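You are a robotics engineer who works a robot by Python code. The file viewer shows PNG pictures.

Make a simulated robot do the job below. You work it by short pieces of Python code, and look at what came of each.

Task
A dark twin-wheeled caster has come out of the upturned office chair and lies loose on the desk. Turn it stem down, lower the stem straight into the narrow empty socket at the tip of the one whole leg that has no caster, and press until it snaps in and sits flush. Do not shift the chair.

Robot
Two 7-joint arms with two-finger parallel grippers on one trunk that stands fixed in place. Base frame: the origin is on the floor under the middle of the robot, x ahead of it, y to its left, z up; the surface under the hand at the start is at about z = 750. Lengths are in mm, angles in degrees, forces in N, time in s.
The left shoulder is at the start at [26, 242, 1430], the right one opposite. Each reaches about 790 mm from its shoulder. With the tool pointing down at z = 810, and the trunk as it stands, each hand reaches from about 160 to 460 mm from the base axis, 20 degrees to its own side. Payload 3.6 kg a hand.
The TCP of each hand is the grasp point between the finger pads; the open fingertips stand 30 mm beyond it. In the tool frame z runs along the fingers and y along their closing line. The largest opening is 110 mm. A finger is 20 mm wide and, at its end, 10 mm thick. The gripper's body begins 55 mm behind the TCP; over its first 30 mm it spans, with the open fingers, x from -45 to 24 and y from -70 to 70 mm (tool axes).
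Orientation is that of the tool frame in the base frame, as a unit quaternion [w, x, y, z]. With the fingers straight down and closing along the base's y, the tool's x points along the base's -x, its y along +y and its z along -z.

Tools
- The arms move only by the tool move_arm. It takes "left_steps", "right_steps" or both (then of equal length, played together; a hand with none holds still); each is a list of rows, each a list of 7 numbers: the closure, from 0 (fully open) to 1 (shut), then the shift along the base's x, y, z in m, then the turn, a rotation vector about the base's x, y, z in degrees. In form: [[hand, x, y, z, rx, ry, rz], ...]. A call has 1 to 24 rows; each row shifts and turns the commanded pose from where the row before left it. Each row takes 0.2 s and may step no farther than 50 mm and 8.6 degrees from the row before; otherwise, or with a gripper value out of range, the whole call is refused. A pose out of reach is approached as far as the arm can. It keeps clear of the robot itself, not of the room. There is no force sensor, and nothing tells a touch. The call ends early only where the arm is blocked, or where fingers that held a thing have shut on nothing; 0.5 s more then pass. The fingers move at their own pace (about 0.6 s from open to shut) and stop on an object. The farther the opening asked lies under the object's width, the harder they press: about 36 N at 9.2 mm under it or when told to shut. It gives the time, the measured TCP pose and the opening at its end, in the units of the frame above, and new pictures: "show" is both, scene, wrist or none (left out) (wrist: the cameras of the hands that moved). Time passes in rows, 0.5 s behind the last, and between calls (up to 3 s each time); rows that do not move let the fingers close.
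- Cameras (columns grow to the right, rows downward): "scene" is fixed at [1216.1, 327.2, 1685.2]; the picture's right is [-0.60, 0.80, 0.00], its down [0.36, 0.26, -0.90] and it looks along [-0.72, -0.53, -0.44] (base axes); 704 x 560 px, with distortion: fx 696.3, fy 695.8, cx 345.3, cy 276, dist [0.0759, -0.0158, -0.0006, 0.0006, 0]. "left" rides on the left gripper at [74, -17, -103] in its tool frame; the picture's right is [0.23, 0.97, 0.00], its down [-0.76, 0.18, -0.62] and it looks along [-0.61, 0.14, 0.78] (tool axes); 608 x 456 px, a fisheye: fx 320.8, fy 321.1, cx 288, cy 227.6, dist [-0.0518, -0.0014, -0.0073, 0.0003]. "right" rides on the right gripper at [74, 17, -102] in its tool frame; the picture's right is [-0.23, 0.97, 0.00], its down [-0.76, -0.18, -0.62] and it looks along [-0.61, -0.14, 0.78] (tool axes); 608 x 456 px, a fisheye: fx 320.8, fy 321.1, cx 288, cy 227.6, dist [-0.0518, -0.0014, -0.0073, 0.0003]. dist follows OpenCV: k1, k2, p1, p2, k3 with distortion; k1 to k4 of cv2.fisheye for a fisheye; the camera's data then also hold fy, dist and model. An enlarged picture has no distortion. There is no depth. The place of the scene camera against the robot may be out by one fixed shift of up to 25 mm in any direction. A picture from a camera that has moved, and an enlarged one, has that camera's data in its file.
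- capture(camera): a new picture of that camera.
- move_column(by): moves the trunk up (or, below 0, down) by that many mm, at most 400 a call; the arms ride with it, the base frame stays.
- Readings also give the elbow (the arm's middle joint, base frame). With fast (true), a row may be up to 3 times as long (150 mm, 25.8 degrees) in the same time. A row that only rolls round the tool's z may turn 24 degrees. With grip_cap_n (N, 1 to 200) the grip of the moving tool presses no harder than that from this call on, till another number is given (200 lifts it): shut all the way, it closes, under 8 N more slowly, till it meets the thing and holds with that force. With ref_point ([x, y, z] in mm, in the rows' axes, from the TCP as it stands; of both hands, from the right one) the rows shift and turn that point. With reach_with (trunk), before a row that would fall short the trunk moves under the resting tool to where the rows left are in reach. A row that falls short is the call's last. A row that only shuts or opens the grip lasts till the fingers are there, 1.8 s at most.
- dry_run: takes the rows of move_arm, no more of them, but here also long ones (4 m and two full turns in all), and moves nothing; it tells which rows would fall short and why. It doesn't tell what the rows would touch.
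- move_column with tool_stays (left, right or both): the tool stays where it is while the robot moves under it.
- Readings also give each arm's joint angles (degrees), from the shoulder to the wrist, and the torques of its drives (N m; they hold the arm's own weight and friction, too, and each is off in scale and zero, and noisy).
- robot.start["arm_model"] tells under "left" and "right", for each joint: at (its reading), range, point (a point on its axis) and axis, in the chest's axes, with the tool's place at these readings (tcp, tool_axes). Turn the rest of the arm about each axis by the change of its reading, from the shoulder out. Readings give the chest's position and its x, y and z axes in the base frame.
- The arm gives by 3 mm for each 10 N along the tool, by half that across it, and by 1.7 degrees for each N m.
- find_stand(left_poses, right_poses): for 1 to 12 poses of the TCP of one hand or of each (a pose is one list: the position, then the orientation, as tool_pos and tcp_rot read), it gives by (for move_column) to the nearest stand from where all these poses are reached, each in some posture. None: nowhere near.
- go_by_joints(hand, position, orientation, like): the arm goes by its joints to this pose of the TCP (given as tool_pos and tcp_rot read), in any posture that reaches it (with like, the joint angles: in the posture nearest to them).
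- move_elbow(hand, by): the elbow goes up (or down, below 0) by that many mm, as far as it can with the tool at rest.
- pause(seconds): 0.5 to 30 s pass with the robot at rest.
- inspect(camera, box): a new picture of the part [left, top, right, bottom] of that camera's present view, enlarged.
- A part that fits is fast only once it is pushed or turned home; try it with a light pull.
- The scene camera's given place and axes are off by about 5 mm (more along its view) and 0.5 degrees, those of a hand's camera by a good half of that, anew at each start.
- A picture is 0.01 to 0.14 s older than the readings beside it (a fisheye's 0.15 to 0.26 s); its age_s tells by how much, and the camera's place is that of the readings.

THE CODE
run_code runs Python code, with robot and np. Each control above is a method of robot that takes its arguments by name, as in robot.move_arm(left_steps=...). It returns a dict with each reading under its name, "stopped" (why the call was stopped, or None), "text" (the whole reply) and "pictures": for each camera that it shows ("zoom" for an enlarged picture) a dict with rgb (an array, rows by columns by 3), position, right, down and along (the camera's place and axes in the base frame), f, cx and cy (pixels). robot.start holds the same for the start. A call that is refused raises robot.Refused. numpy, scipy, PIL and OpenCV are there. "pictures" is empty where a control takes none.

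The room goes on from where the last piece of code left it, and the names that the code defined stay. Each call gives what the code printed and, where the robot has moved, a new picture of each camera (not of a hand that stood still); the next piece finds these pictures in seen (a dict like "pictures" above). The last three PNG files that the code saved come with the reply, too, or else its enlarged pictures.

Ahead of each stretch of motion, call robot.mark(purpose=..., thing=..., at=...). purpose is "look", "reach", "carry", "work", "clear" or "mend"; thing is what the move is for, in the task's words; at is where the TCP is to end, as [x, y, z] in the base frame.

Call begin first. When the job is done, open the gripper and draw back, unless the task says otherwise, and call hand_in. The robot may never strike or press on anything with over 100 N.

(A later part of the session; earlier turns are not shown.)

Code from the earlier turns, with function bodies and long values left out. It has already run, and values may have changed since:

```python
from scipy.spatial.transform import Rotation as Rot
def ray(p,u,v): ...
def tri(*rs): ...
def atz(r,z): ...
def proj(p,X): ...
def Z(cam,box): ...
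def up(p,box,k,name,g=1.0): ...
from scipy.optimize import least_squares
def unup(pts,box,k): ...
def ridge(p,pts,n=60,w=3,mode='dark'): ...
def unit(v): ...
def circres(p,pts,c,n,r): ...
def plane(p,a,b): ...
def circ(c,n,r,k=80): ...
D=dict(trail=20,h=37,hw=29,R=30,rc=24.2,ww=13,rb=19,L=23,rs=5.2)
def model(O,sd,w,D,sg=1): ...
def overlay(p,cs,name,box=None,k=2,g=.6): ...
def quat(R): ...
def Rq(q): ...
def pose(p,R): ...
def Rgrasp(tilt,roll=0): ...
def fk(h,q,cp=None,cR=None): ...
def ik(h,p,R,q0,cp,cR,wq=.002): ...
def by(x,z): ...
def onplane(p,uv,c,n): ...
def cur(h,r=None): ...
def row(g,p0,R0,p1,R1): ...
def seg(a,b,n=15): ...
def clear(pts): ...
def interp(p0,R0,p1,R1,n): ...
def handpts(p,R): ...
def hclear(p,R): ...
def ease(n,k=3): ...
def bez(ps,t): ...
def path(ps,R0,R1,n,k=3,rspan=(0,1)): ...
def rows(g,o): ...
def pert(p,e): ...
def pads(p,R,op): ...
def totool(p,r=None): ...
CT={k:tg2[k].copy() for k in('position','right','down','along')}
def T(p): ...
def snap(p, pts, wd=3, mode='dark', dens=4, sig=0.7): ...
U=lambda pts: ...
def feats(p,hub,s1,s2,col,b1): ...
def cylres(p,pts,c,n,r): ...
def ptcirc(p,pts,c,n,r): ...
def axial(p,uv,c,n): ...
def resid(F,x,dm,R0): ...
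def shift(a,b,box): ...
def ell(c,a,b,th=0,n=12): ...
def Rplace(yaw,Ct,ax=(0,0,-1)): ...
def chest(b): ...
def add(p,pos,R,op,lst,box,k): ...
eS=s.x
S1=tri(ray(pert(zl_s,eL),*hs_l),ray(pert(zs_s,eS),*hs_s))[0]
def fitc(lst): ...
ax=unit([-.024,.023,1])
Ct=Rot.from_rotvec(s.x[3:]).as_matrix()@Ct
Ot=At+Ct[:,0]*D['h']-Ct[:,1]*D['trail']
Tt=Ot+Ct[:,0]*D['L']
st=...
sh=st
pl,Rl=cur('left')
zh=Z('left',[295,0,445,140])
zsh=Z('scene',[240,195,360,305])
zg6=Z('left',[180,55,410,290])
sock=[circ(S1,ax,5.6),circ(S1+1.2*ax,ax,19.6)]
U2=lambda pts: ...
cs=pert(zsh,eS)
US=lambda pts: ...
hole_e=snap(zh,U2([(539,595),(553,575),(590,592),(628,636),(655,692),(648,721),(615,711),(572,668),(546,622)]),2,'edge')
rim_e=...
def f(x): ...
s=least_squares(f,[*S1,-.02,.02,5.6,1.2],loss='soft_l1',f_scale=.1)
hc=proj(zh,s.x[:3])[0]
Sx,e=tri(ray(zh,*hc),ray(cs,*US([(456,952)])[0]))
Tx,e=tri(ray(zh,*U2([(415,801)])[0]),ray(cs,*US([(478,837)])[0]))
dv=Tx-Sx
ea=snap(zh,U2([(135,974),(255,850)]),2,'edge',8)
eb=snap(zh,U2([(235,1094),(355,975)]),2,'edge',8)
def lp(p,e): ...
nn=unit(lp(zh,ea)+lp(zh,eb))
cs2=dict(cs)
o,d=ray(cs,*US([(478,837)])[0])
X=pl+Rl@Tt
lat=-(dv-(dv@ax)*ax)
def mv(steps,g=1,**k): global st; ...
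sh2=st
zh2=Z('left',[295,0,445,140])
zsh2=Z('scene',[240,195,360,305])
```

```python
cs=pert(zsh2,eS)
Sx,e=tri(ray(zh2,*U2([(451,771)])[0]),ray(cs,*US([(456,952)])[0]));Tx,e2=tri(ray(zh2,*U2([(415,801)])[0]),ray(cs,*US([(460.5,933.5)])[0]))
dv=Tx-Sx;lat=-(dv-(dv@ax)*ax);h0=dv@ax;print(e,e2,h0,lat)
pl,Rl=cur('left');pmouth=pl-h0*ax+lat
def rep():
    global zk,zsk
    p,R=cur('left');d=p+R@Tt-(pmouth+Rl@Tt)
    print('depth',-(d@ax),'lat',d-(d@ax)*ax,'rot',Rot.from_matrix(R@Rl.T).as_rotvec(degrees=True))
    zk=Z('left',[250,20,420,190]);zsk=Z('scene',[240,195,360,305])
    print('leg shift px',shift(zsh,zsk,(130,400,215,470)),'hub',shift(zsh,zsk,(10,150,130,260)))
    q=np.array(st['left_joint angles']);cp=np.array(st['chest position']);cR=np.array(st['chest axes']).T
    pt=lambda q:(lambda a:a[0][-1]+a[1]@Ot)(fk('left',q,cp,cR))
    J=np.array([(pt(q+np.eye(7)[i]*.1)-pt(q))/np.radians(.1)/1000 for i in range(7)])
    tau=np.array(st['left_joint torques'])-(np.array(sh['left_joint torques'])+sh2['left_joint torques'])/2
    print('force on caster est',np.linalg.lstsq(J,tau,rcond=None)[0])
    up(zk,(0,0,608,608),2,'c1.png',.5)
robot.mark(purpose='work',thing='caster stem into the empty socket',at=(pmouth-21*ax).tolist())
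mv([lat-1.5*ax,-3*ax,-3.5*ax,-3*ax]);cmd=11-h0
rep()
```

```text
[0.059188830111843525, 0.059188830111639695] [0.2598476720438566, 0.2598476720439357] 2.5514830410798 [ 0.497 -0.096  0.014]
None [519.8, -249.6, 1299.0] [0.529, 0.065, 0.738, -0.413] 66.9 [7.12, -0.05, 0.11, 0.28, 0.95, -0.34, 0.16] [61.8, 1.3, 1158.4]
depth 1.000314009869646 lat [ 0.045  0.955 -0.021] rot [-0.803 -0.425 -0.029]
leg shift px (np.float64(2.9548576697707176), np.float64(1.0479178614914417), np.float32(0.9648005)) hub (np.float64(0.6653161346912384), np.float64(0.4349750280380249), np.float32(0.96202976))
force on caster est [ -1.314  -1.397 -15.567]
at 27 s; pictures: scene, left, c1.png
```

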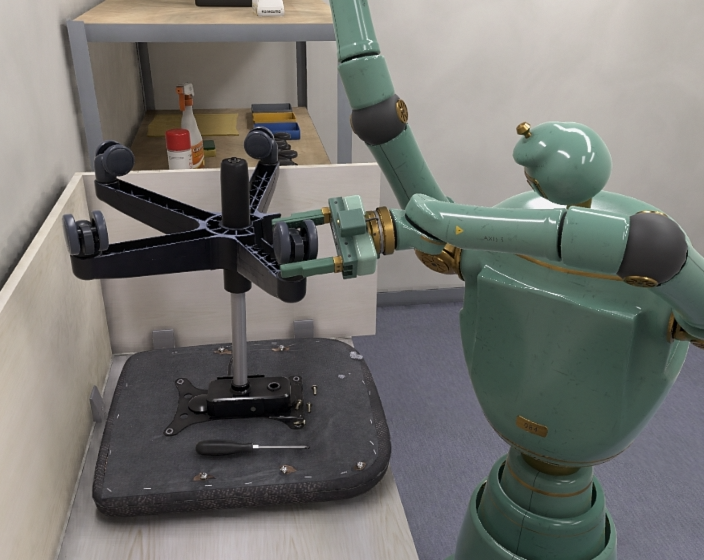

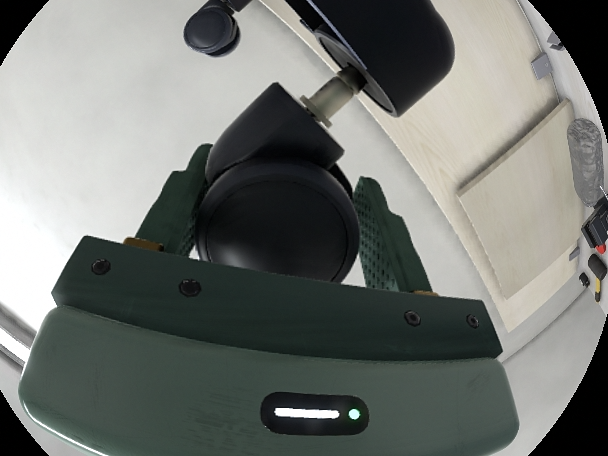

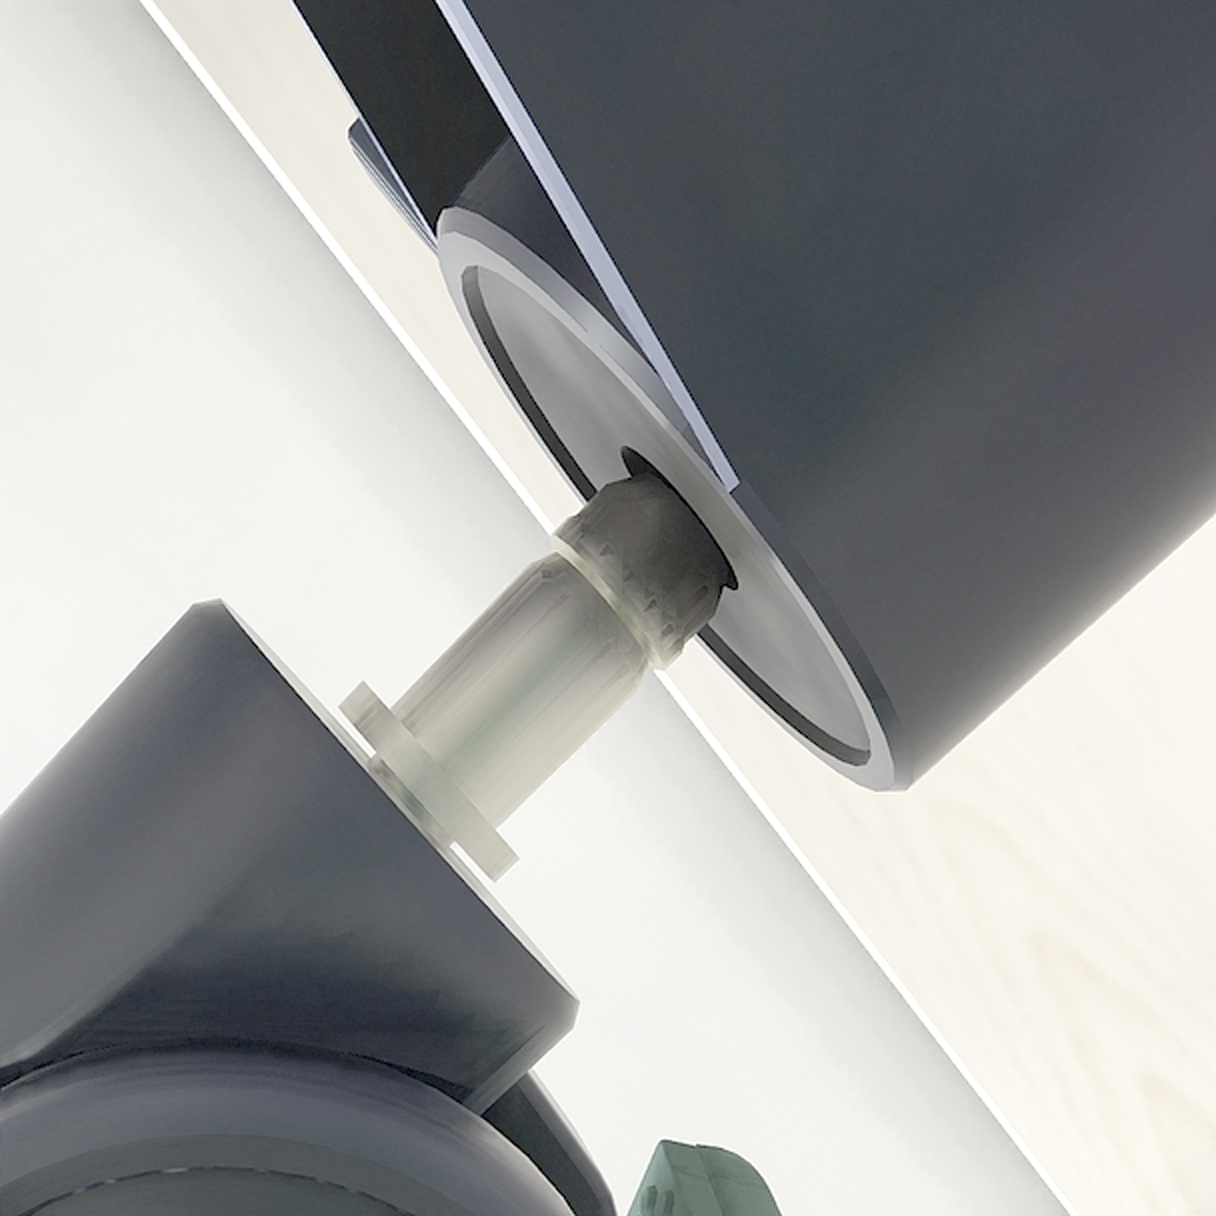

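```python
def fitsock(p,Sg,ng,wd=3,show=None,vis=None):
    # socket rim in the tool frame, refined from a guess
    p=T(p);x=np.r_[Sg,0,0];a=unit(np.cross(ng,[0,0,1]));b=np.cross(ng,a)
    return p
def sockfit(p,rim,hole=None):
    p=T(p);n0=-Ct[:,0];rim_e=snap(p,U2(rim),1.5,'edge');he=None if hole is None else snap(p,U2(hole),1.5,'edge')
    def f(x):
        n=unit(n0+x[3]*Ct[:,1]+x[4]*Ct[:,2]);c=Tt+Ct@x[:3];o=circres(p,rim_e,c+n*.97,n,19.72)
        if he is not None:o=o+circres(p,he,c,n,5.73)
        return o
    s=least_squares(f,[3,0,0,0,0],loss='soft_l1',f_scale=.1);print('socket rel tip (s,t,w)',s.x[:3],'tilt',np.degrees(s.x[3:]),np.median(abs(s.fun)));return s.x
sockfit(zh,[(386,440),(392,405),(415,386),(460,393),(530,436),(620,520),(700,620),(760,725),(793,820),(790,875),(770,896),(720,888),(640,835),(550,742),(470,635),(410,525)],[(539,595),(553,575),(590,592),(628,636),(655,692),(648,721),(615,711),(572,668),(546,622)])
up(zk,(210,90,470,410),4,'c1.png',.5);up(zsk,(200,330,400,480),6,'c2.png',.5)
print('caster px',shift(zsh2,zsk,(250,150,420,300)),'finger',shift(zsh2,zsk,(340,325,540,375)),'socket',shift(zsh2,zsk,(222,428,400,520)))
up(zk,(285,205,385,315),10,'c3.png',.45)
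```

```text
socket rel tip (s,t,w) [14.832  2.012 -4.225] tilt [ 0.531 -0.303] 0.048271977544543265
caster px (np.float64(4.4252627193927765), np.float64(14.086747370660305), np.float32(0.978046)) finger (np.float64(3.1809737533330917), np.float64(16.981233544647694), np.float32(0.98203427)) socket (np.float64(3.8782788068056107), np.float64(1.1730765998363495), np.float32(0.99834573))
at 27 s; pictures: c1.png, c2.png, c3.png
```

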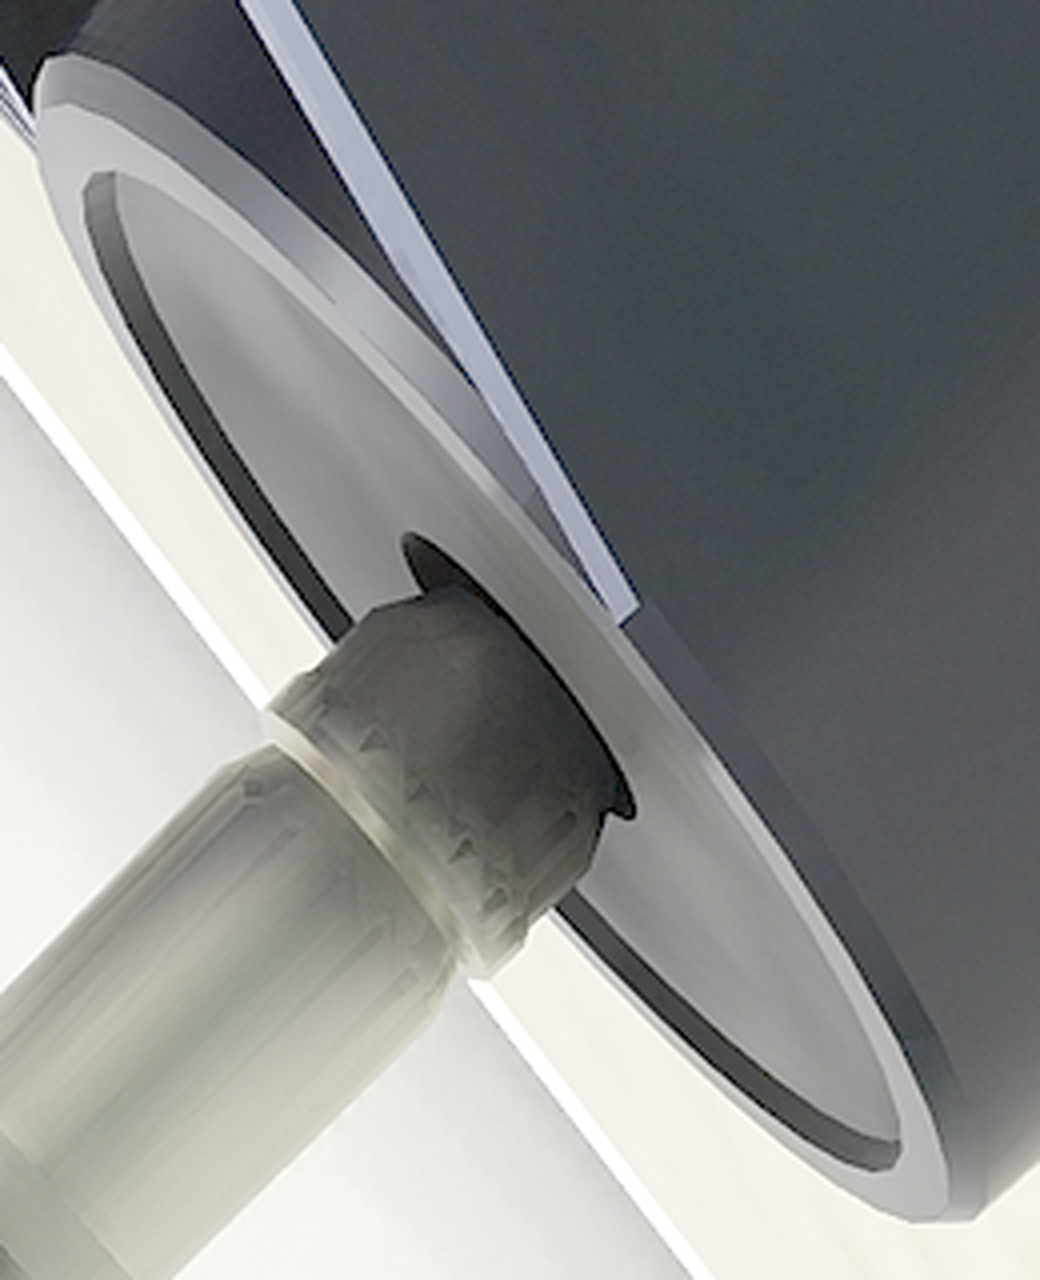

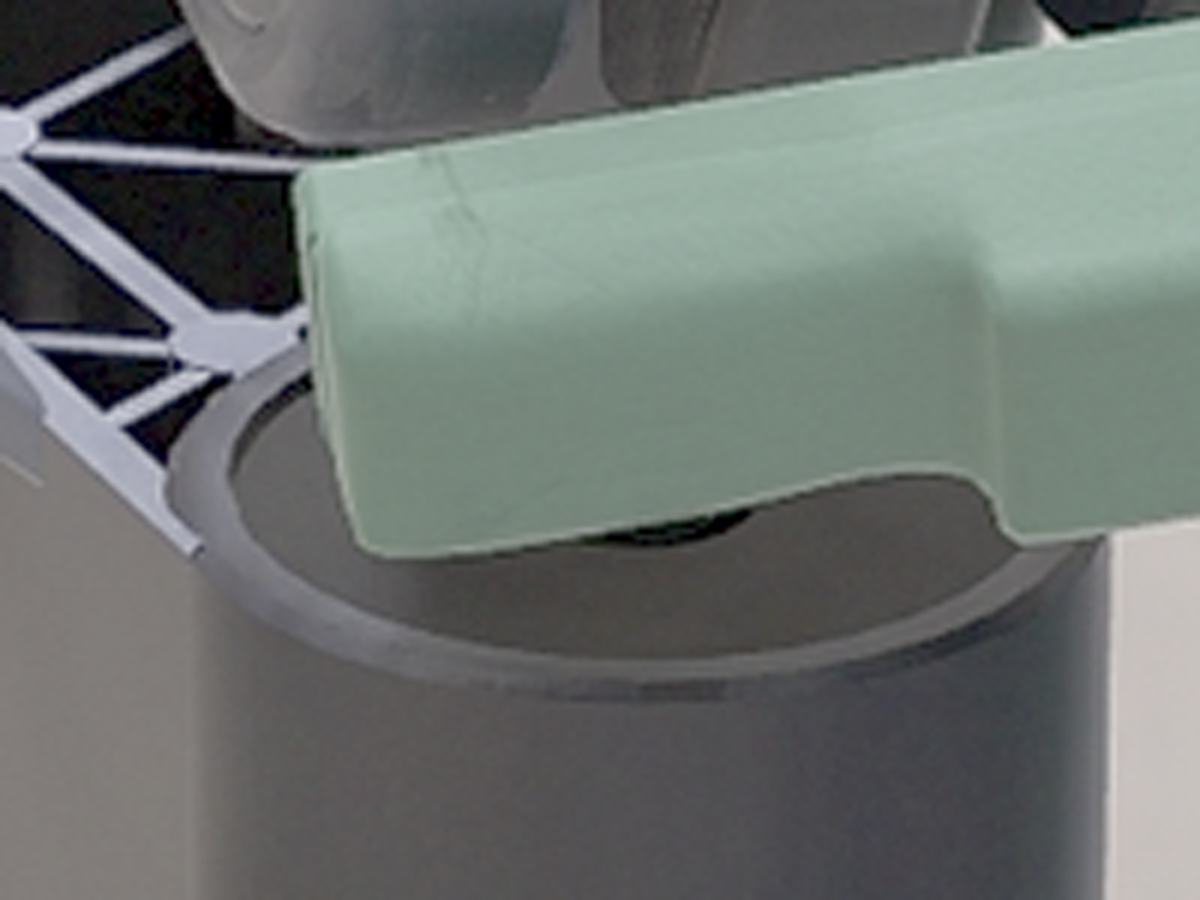

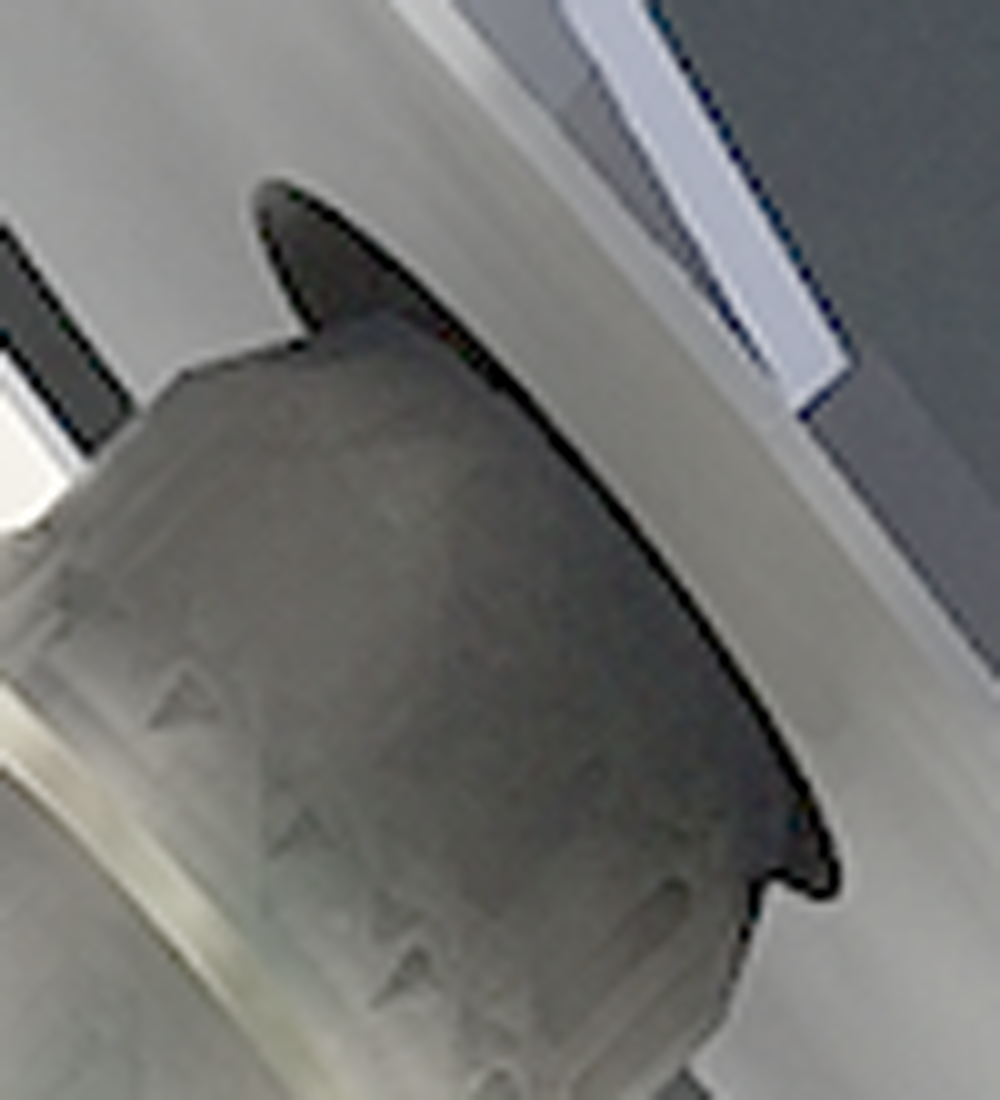

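```python
robot.mark(purpose='work',thing='caster stem into the empty socket',at=(pmouth-2.5*ax).tolist())
l=np.array([-.35,-.45,0])
mv([3*ax,3*ax+l*.5,l*.5]);cmd-=6
rep();print('caster px',shift(zsh2,zsk,(250,150,420,300)),'finger',shift(zsh2,zsk,(340,325,540,375)),'socket',shift(zsh2,zsk,(222,428,400,520)))
up(zk,(285,205,385,315),10,'c3.png',.45)
```

```text
None [521.2, -250.2, 1300.0] [0.526, 0.066, 0.742, -0.41] 66.9 [12.2, 2.89, 3.07, -3.32, -0.29, -0.54, 0.23] [63.1, 0.3, 1157.1]
depth 0.16549979918813956 lat [1.02  0.879 0.004] rot [-0.277  0.002 -0.043]
leg shift px (np.float64(1.8884529769420624), np.float64(0.10730345547199249), np.float32(0.9634603)) hub (np.float64(0.46955183148384094), np.float64(0.002592668170109391), np.float32(0.9813808))
force on caster est [ 0.245 -3.374 -4.741]
caster px (np.float64(0.9283312782645226), np.float64(12.74446552991867), np.float32(0.99210656)) finger (np.float64(0.608562558889389), np.float64(14.188176900148392), np.float32(0.9899043)) socket (np.float64(2.809588760137558), np.float64(0.03649819269776344), np.float32(0.99794394))
at 28 s; pictures: scene, c1.png, c3.png
```

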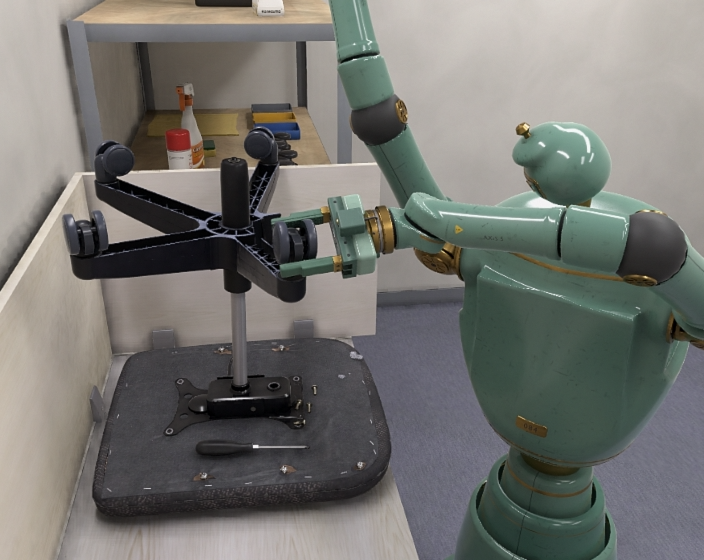

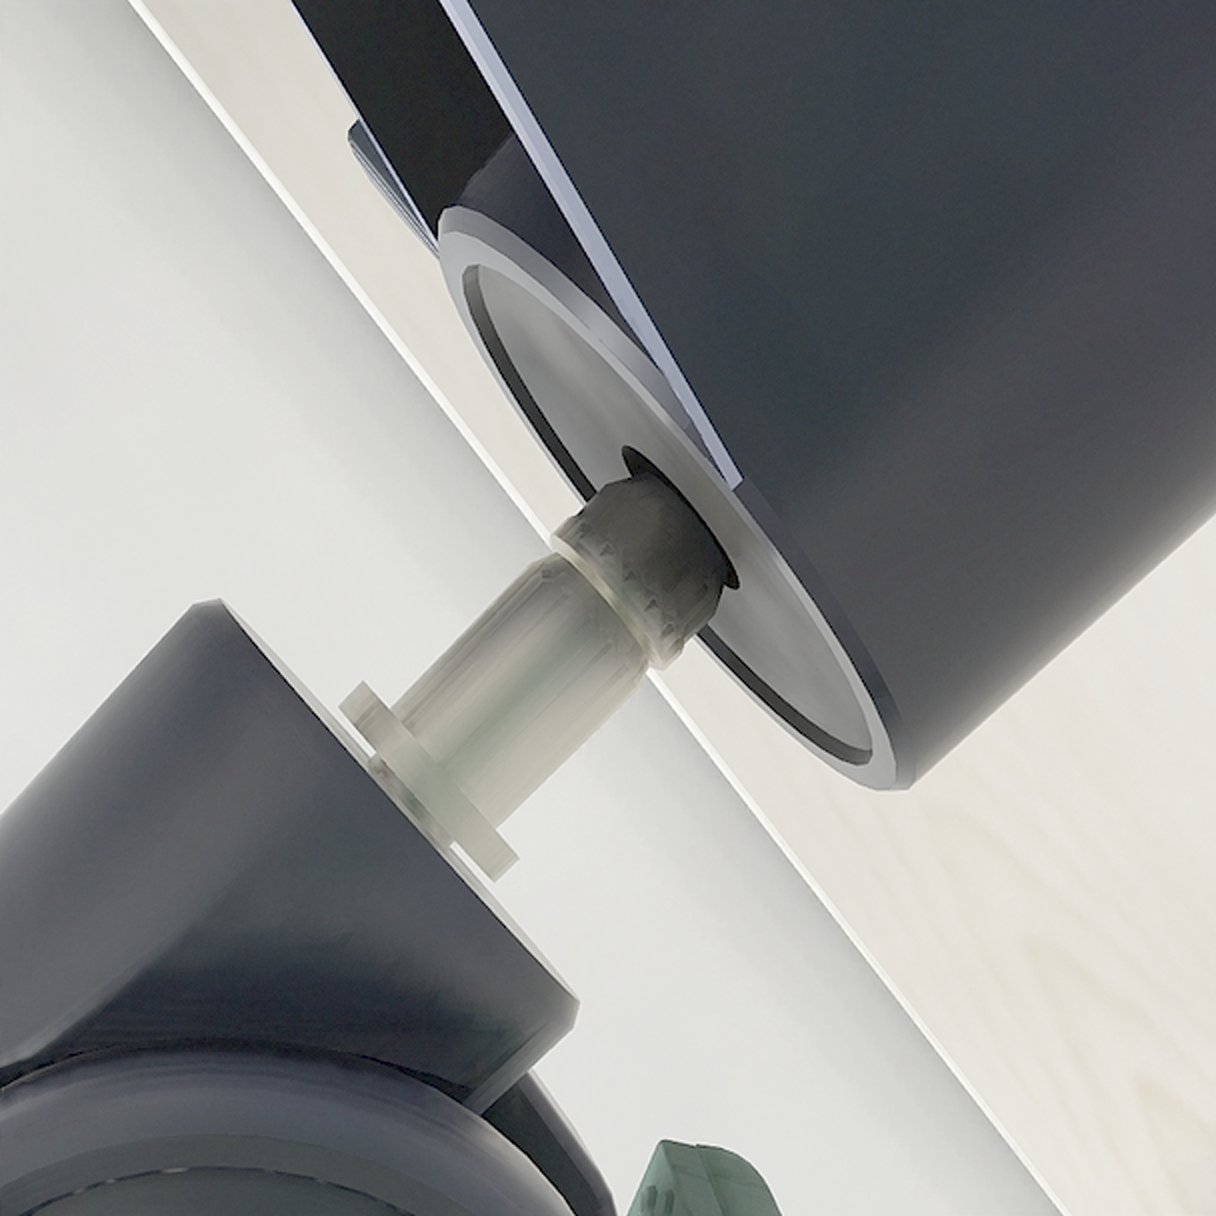

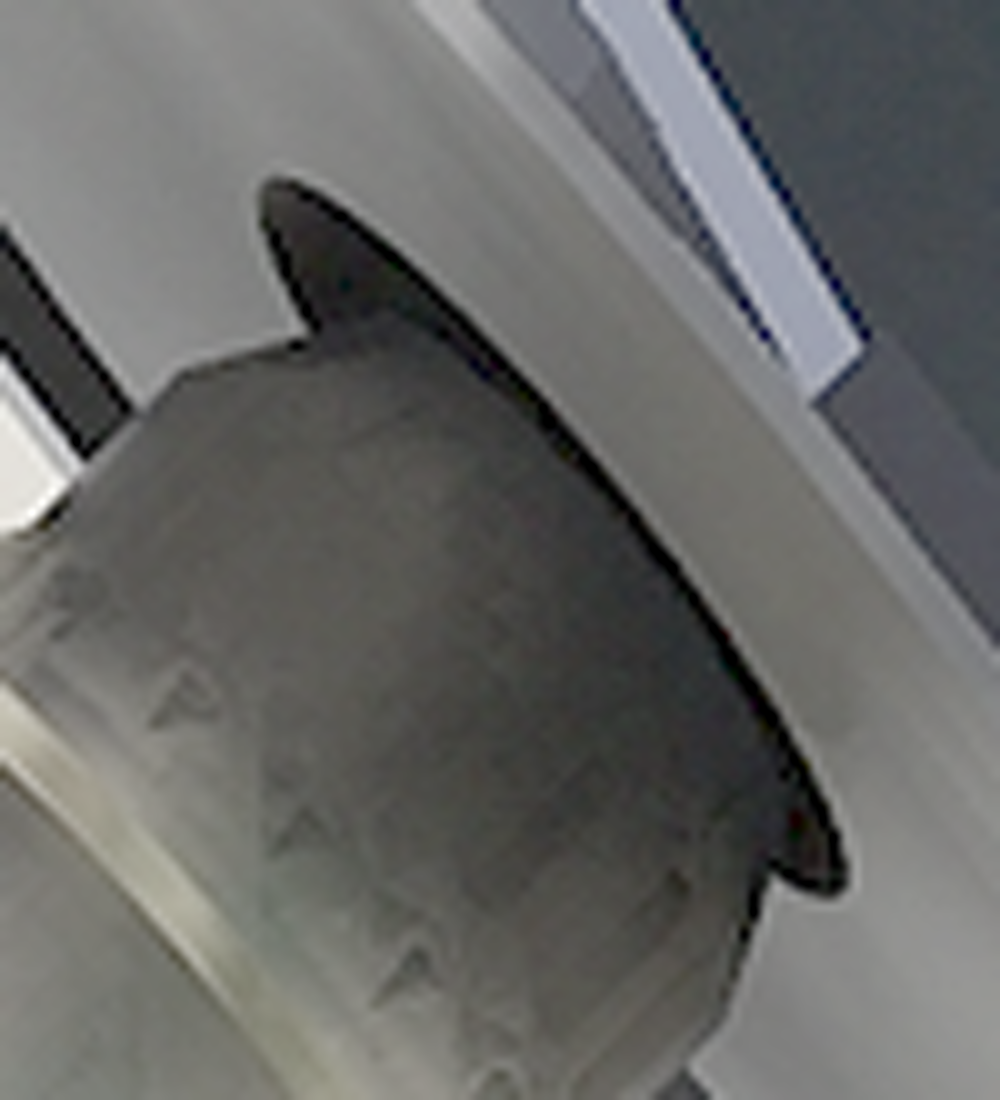

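```python
l=np.array([-1.1,-.1,0])
mv([.6*ax+l*.5,.4*ax+l*.5]);cmd-=1
rep();print('caster px',shift(zsh2,zsk,(250,150,420,300)),'finger',shift(zsh2,zsk,(340,325,540,375)),'socket',shift(zsh2,zsk,(222,428,400,520)))
up(zk,(285,205,385,315),10,'c3.png',.45)
```

```text
None [519.0, -251.1, 1298.7] [0.526, 0.069, 0.743, -0.41] 66.9 [14.35, 5.66, 4.94, -4.62, -0.66, -0.76, 0.24] [63.5, -0.2, 1157.1]
depth 1.5218249021431396 lat [-1.221  0.279 -0.036] rot [-0.05  -0.078 -0.291]
leg shift px (np.float64(2.033600728958845), np.float64(-0.00017353770090267062), np.float32(0.9727894)) hub (np.float64(0.45537325739860535), np.float64(-0.1478748768568039), np.float32(0.9827965))
force on caster est [-1.869  0.981  0.534]
caster px (np.float64(0.07960890978574753), np.float64(13.972162259742618), np.float32(0.9959947)) finger (np.float64(-0.09745548665523529), np.float64(14.266963005065918), np.float32(0.9941862)) socket (np.float64(2.0596287064254284), np.float64(-0.25767260789871216), np.float32(0.9985032))
at 28 s; pictures: scene, c1.png, c3.png
```

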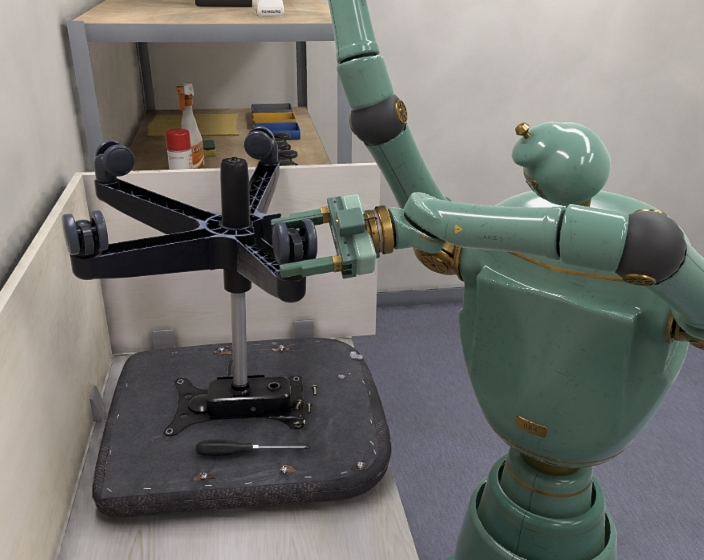

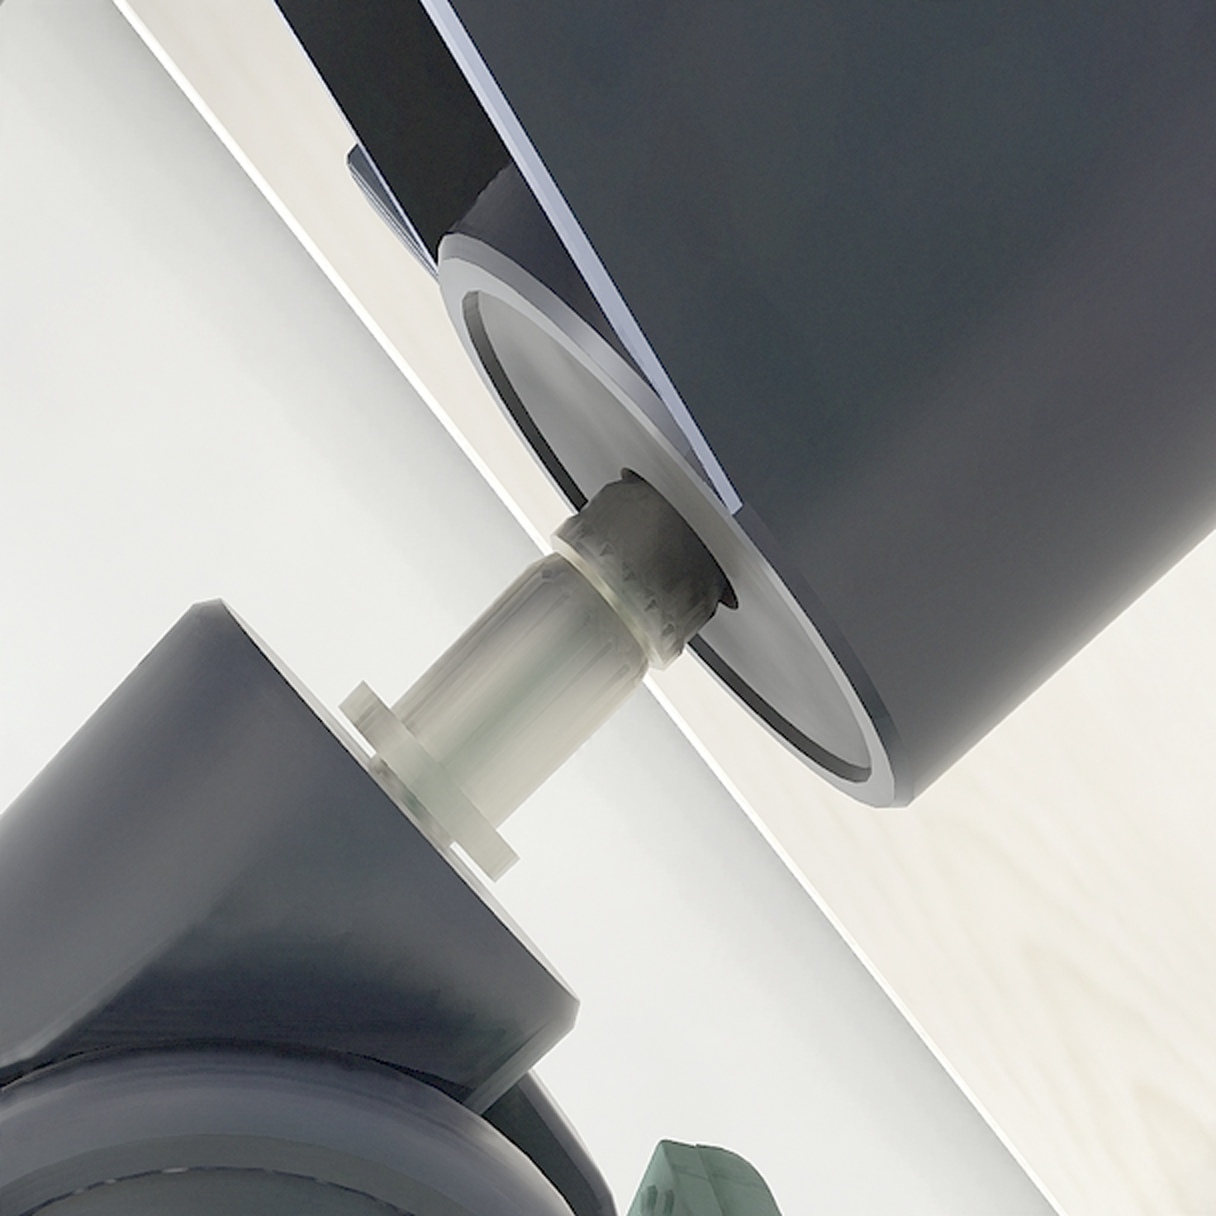

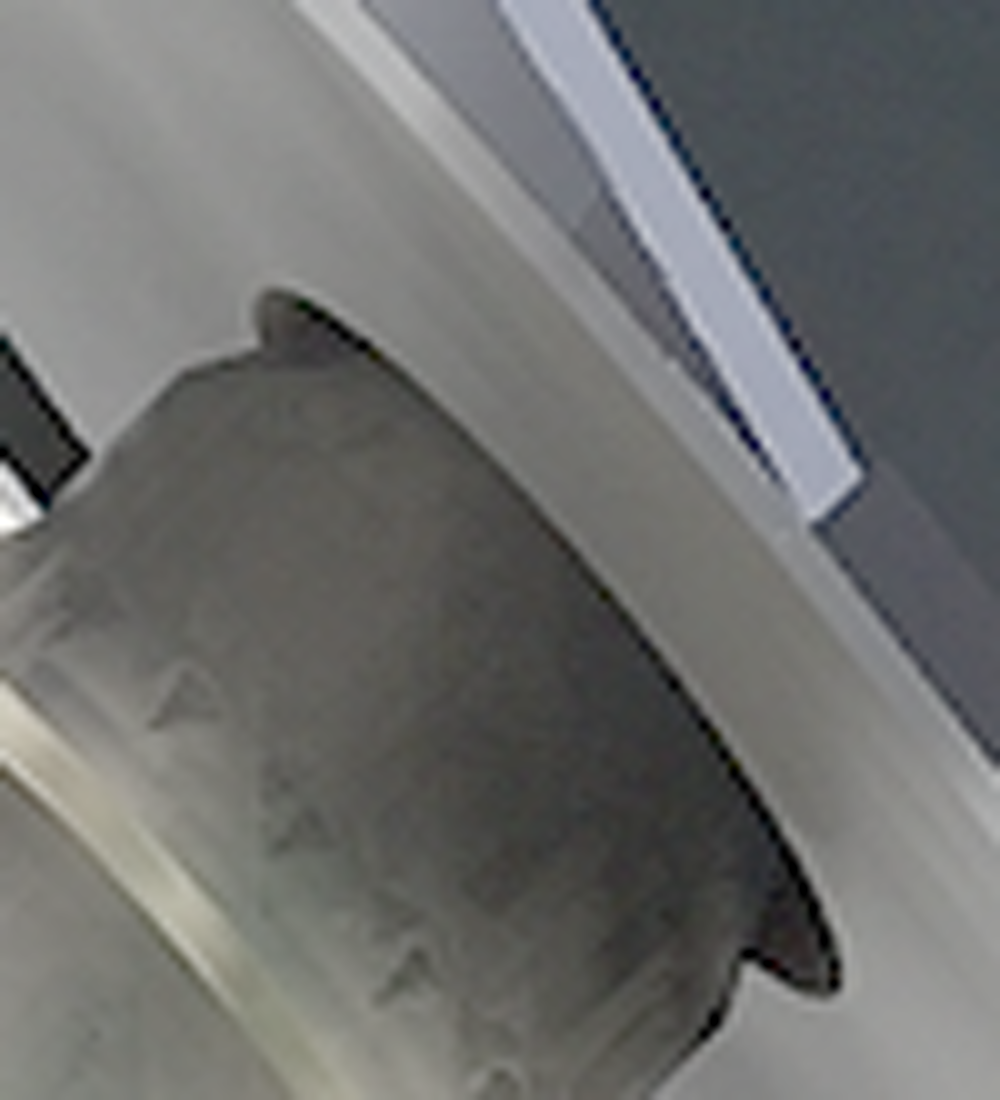

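```python
robot.mark(purpose='work',thing='caster stem into the empty socket',at=(pmouth-14*ax).tolist())
l=np.array([.454,.891,0])*.2
mv([-2*ax+l,-3.5*ax,-3.5*ax,-3*ax]);cmd+=12;print('cmd depth',cmd)
rep()
```

```text
None [518.9, -252.0, 1287.4] [0.527, 0.068, 0.743, -0.408] 66.9 [13.36, 4.74, 5.03, -4.21, -0.73, -0.71, 0.32] [63.5, 0.2, 1157.2]
cmd depth 13.4485169589202
depth 12.88072810248314 lat [-1.445 -0.289 -0.028] rot [ 0.053 -0.132 -0.038]
leg shift px (np.float64(3.093911826610565), np.float64(-0.05038585886359215), np.float32(0.9532104)) hub (np.float64(0.6671719551086426), np.float64(-0.07665251195430756), np.float32(0.9824484))
force on caster est [-1.218 -1.215 -0.754]
at 29 s; pictures: scene, left, c1.png
```

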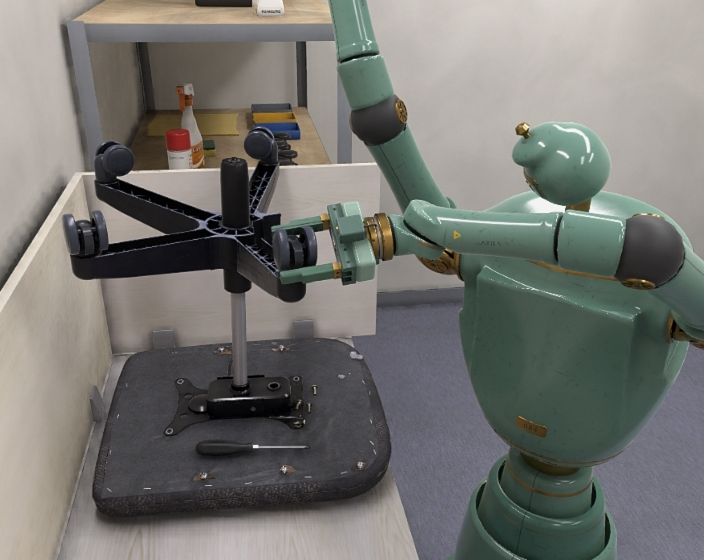

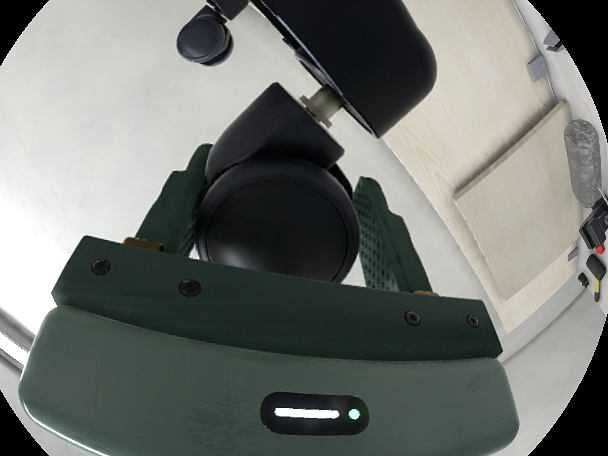

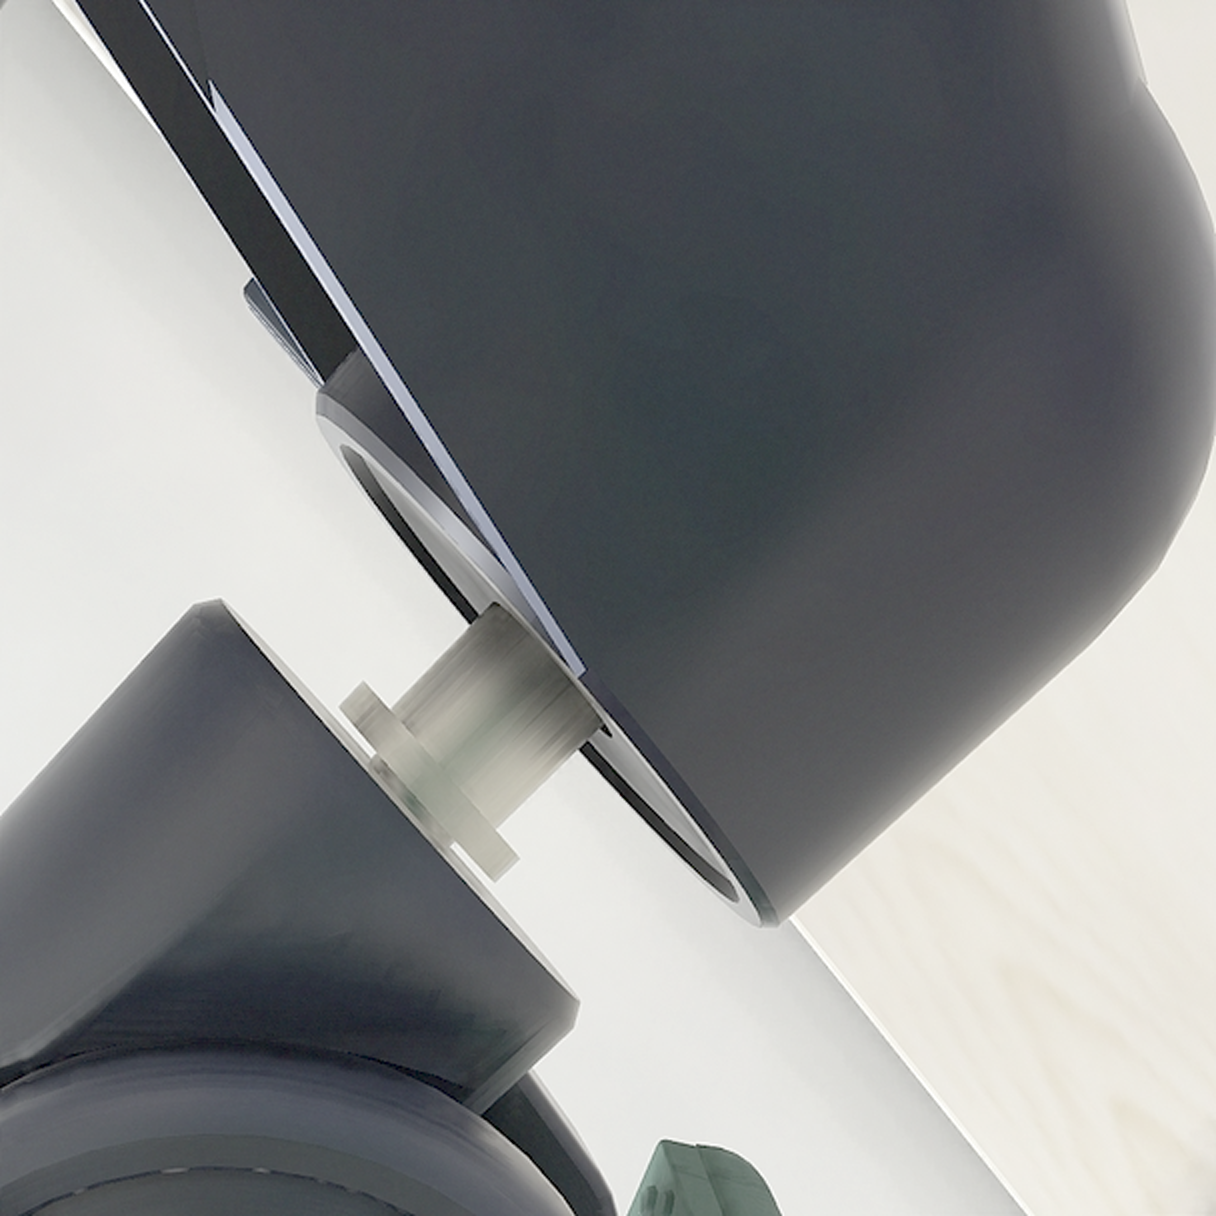

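```python
robot.mark(purpose='work',thing='press the caster into the socket',at=(pmouth-21*ax).tolist())
l=np.array([.3,.1,0])
mv([-3*ax+l,-3.5*ax,-3*ax,-2.5*ax,-2*ax]);cmd+=14;print('cmd depth',cmd)
rep()
```

```text
None [518.8, -249.9, 1280.2] [0.526, 0.065, 0.74, -0.414] 67.1 [9.58, 1.03, 1.0, -0.41, 0.35, -0.36, 0.12] [61.7, 0.7, 1159.1]
cmd depth 27.4485169589202
depth 19.720628793937703 lat [-1.869  1.144 -0.071] rot [-0.772 -0.041 -0.214]
leg shift px (np.float64(4.189976066350937), np.float64(0.8919625654816628), np.float32(0.94032663)) hub (np.float64(0.9168190807104111), np.float64(0.2950829863548279), np.float32(0.97224545))
force on caster est [ -3.402   0.639 -11.57 ]
at 31 s; pictures: scene, left, c1.png
```

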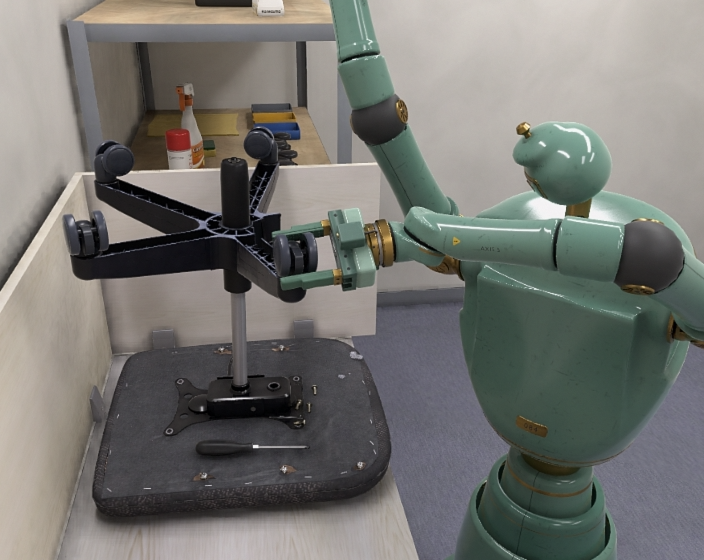

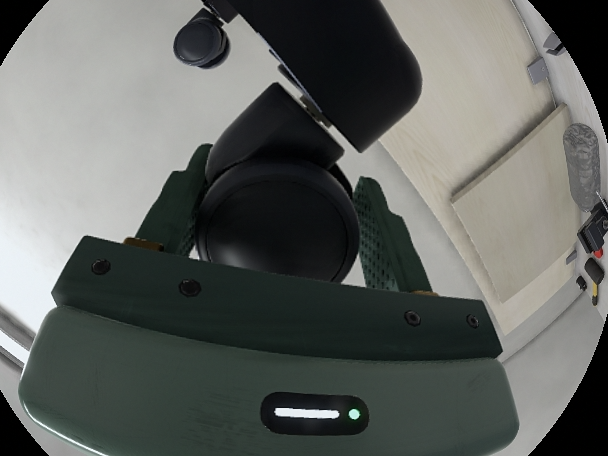

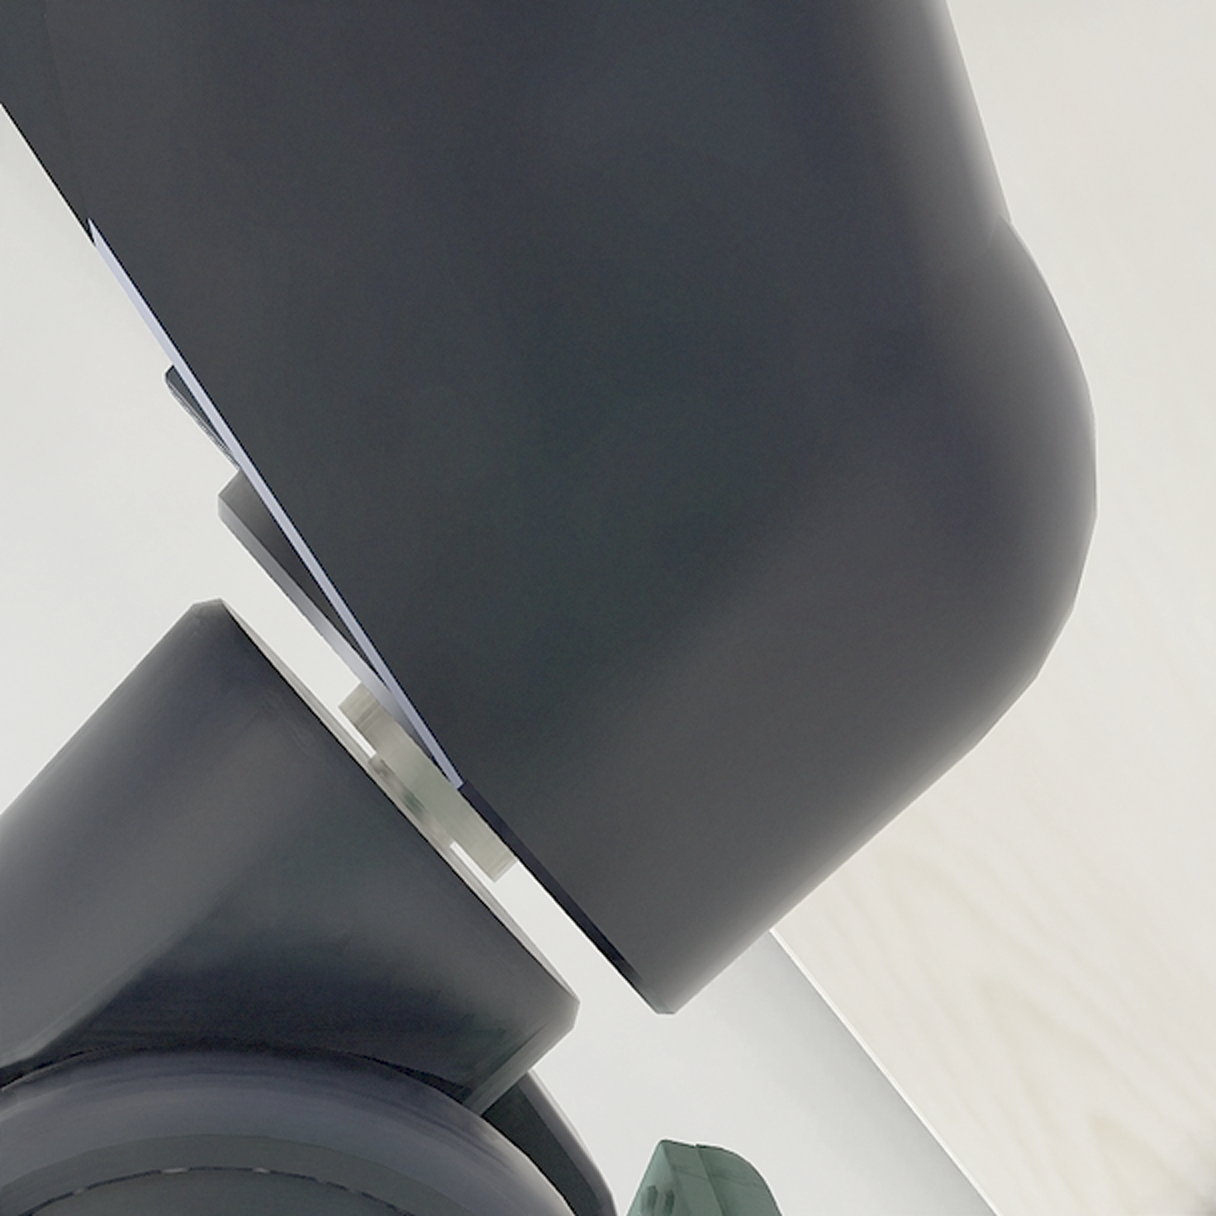

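```python
zn=Z('left',[175,0,245,70]);up(zn,(0,0,608,608),2,'c2.png',.5)
zm=Z('left',[265,60,365,160]);up(zm,(0,0,608,608),2,'c3.png',.5)
```

```text
at 31 s; pictures: c2.png, c3.png
```

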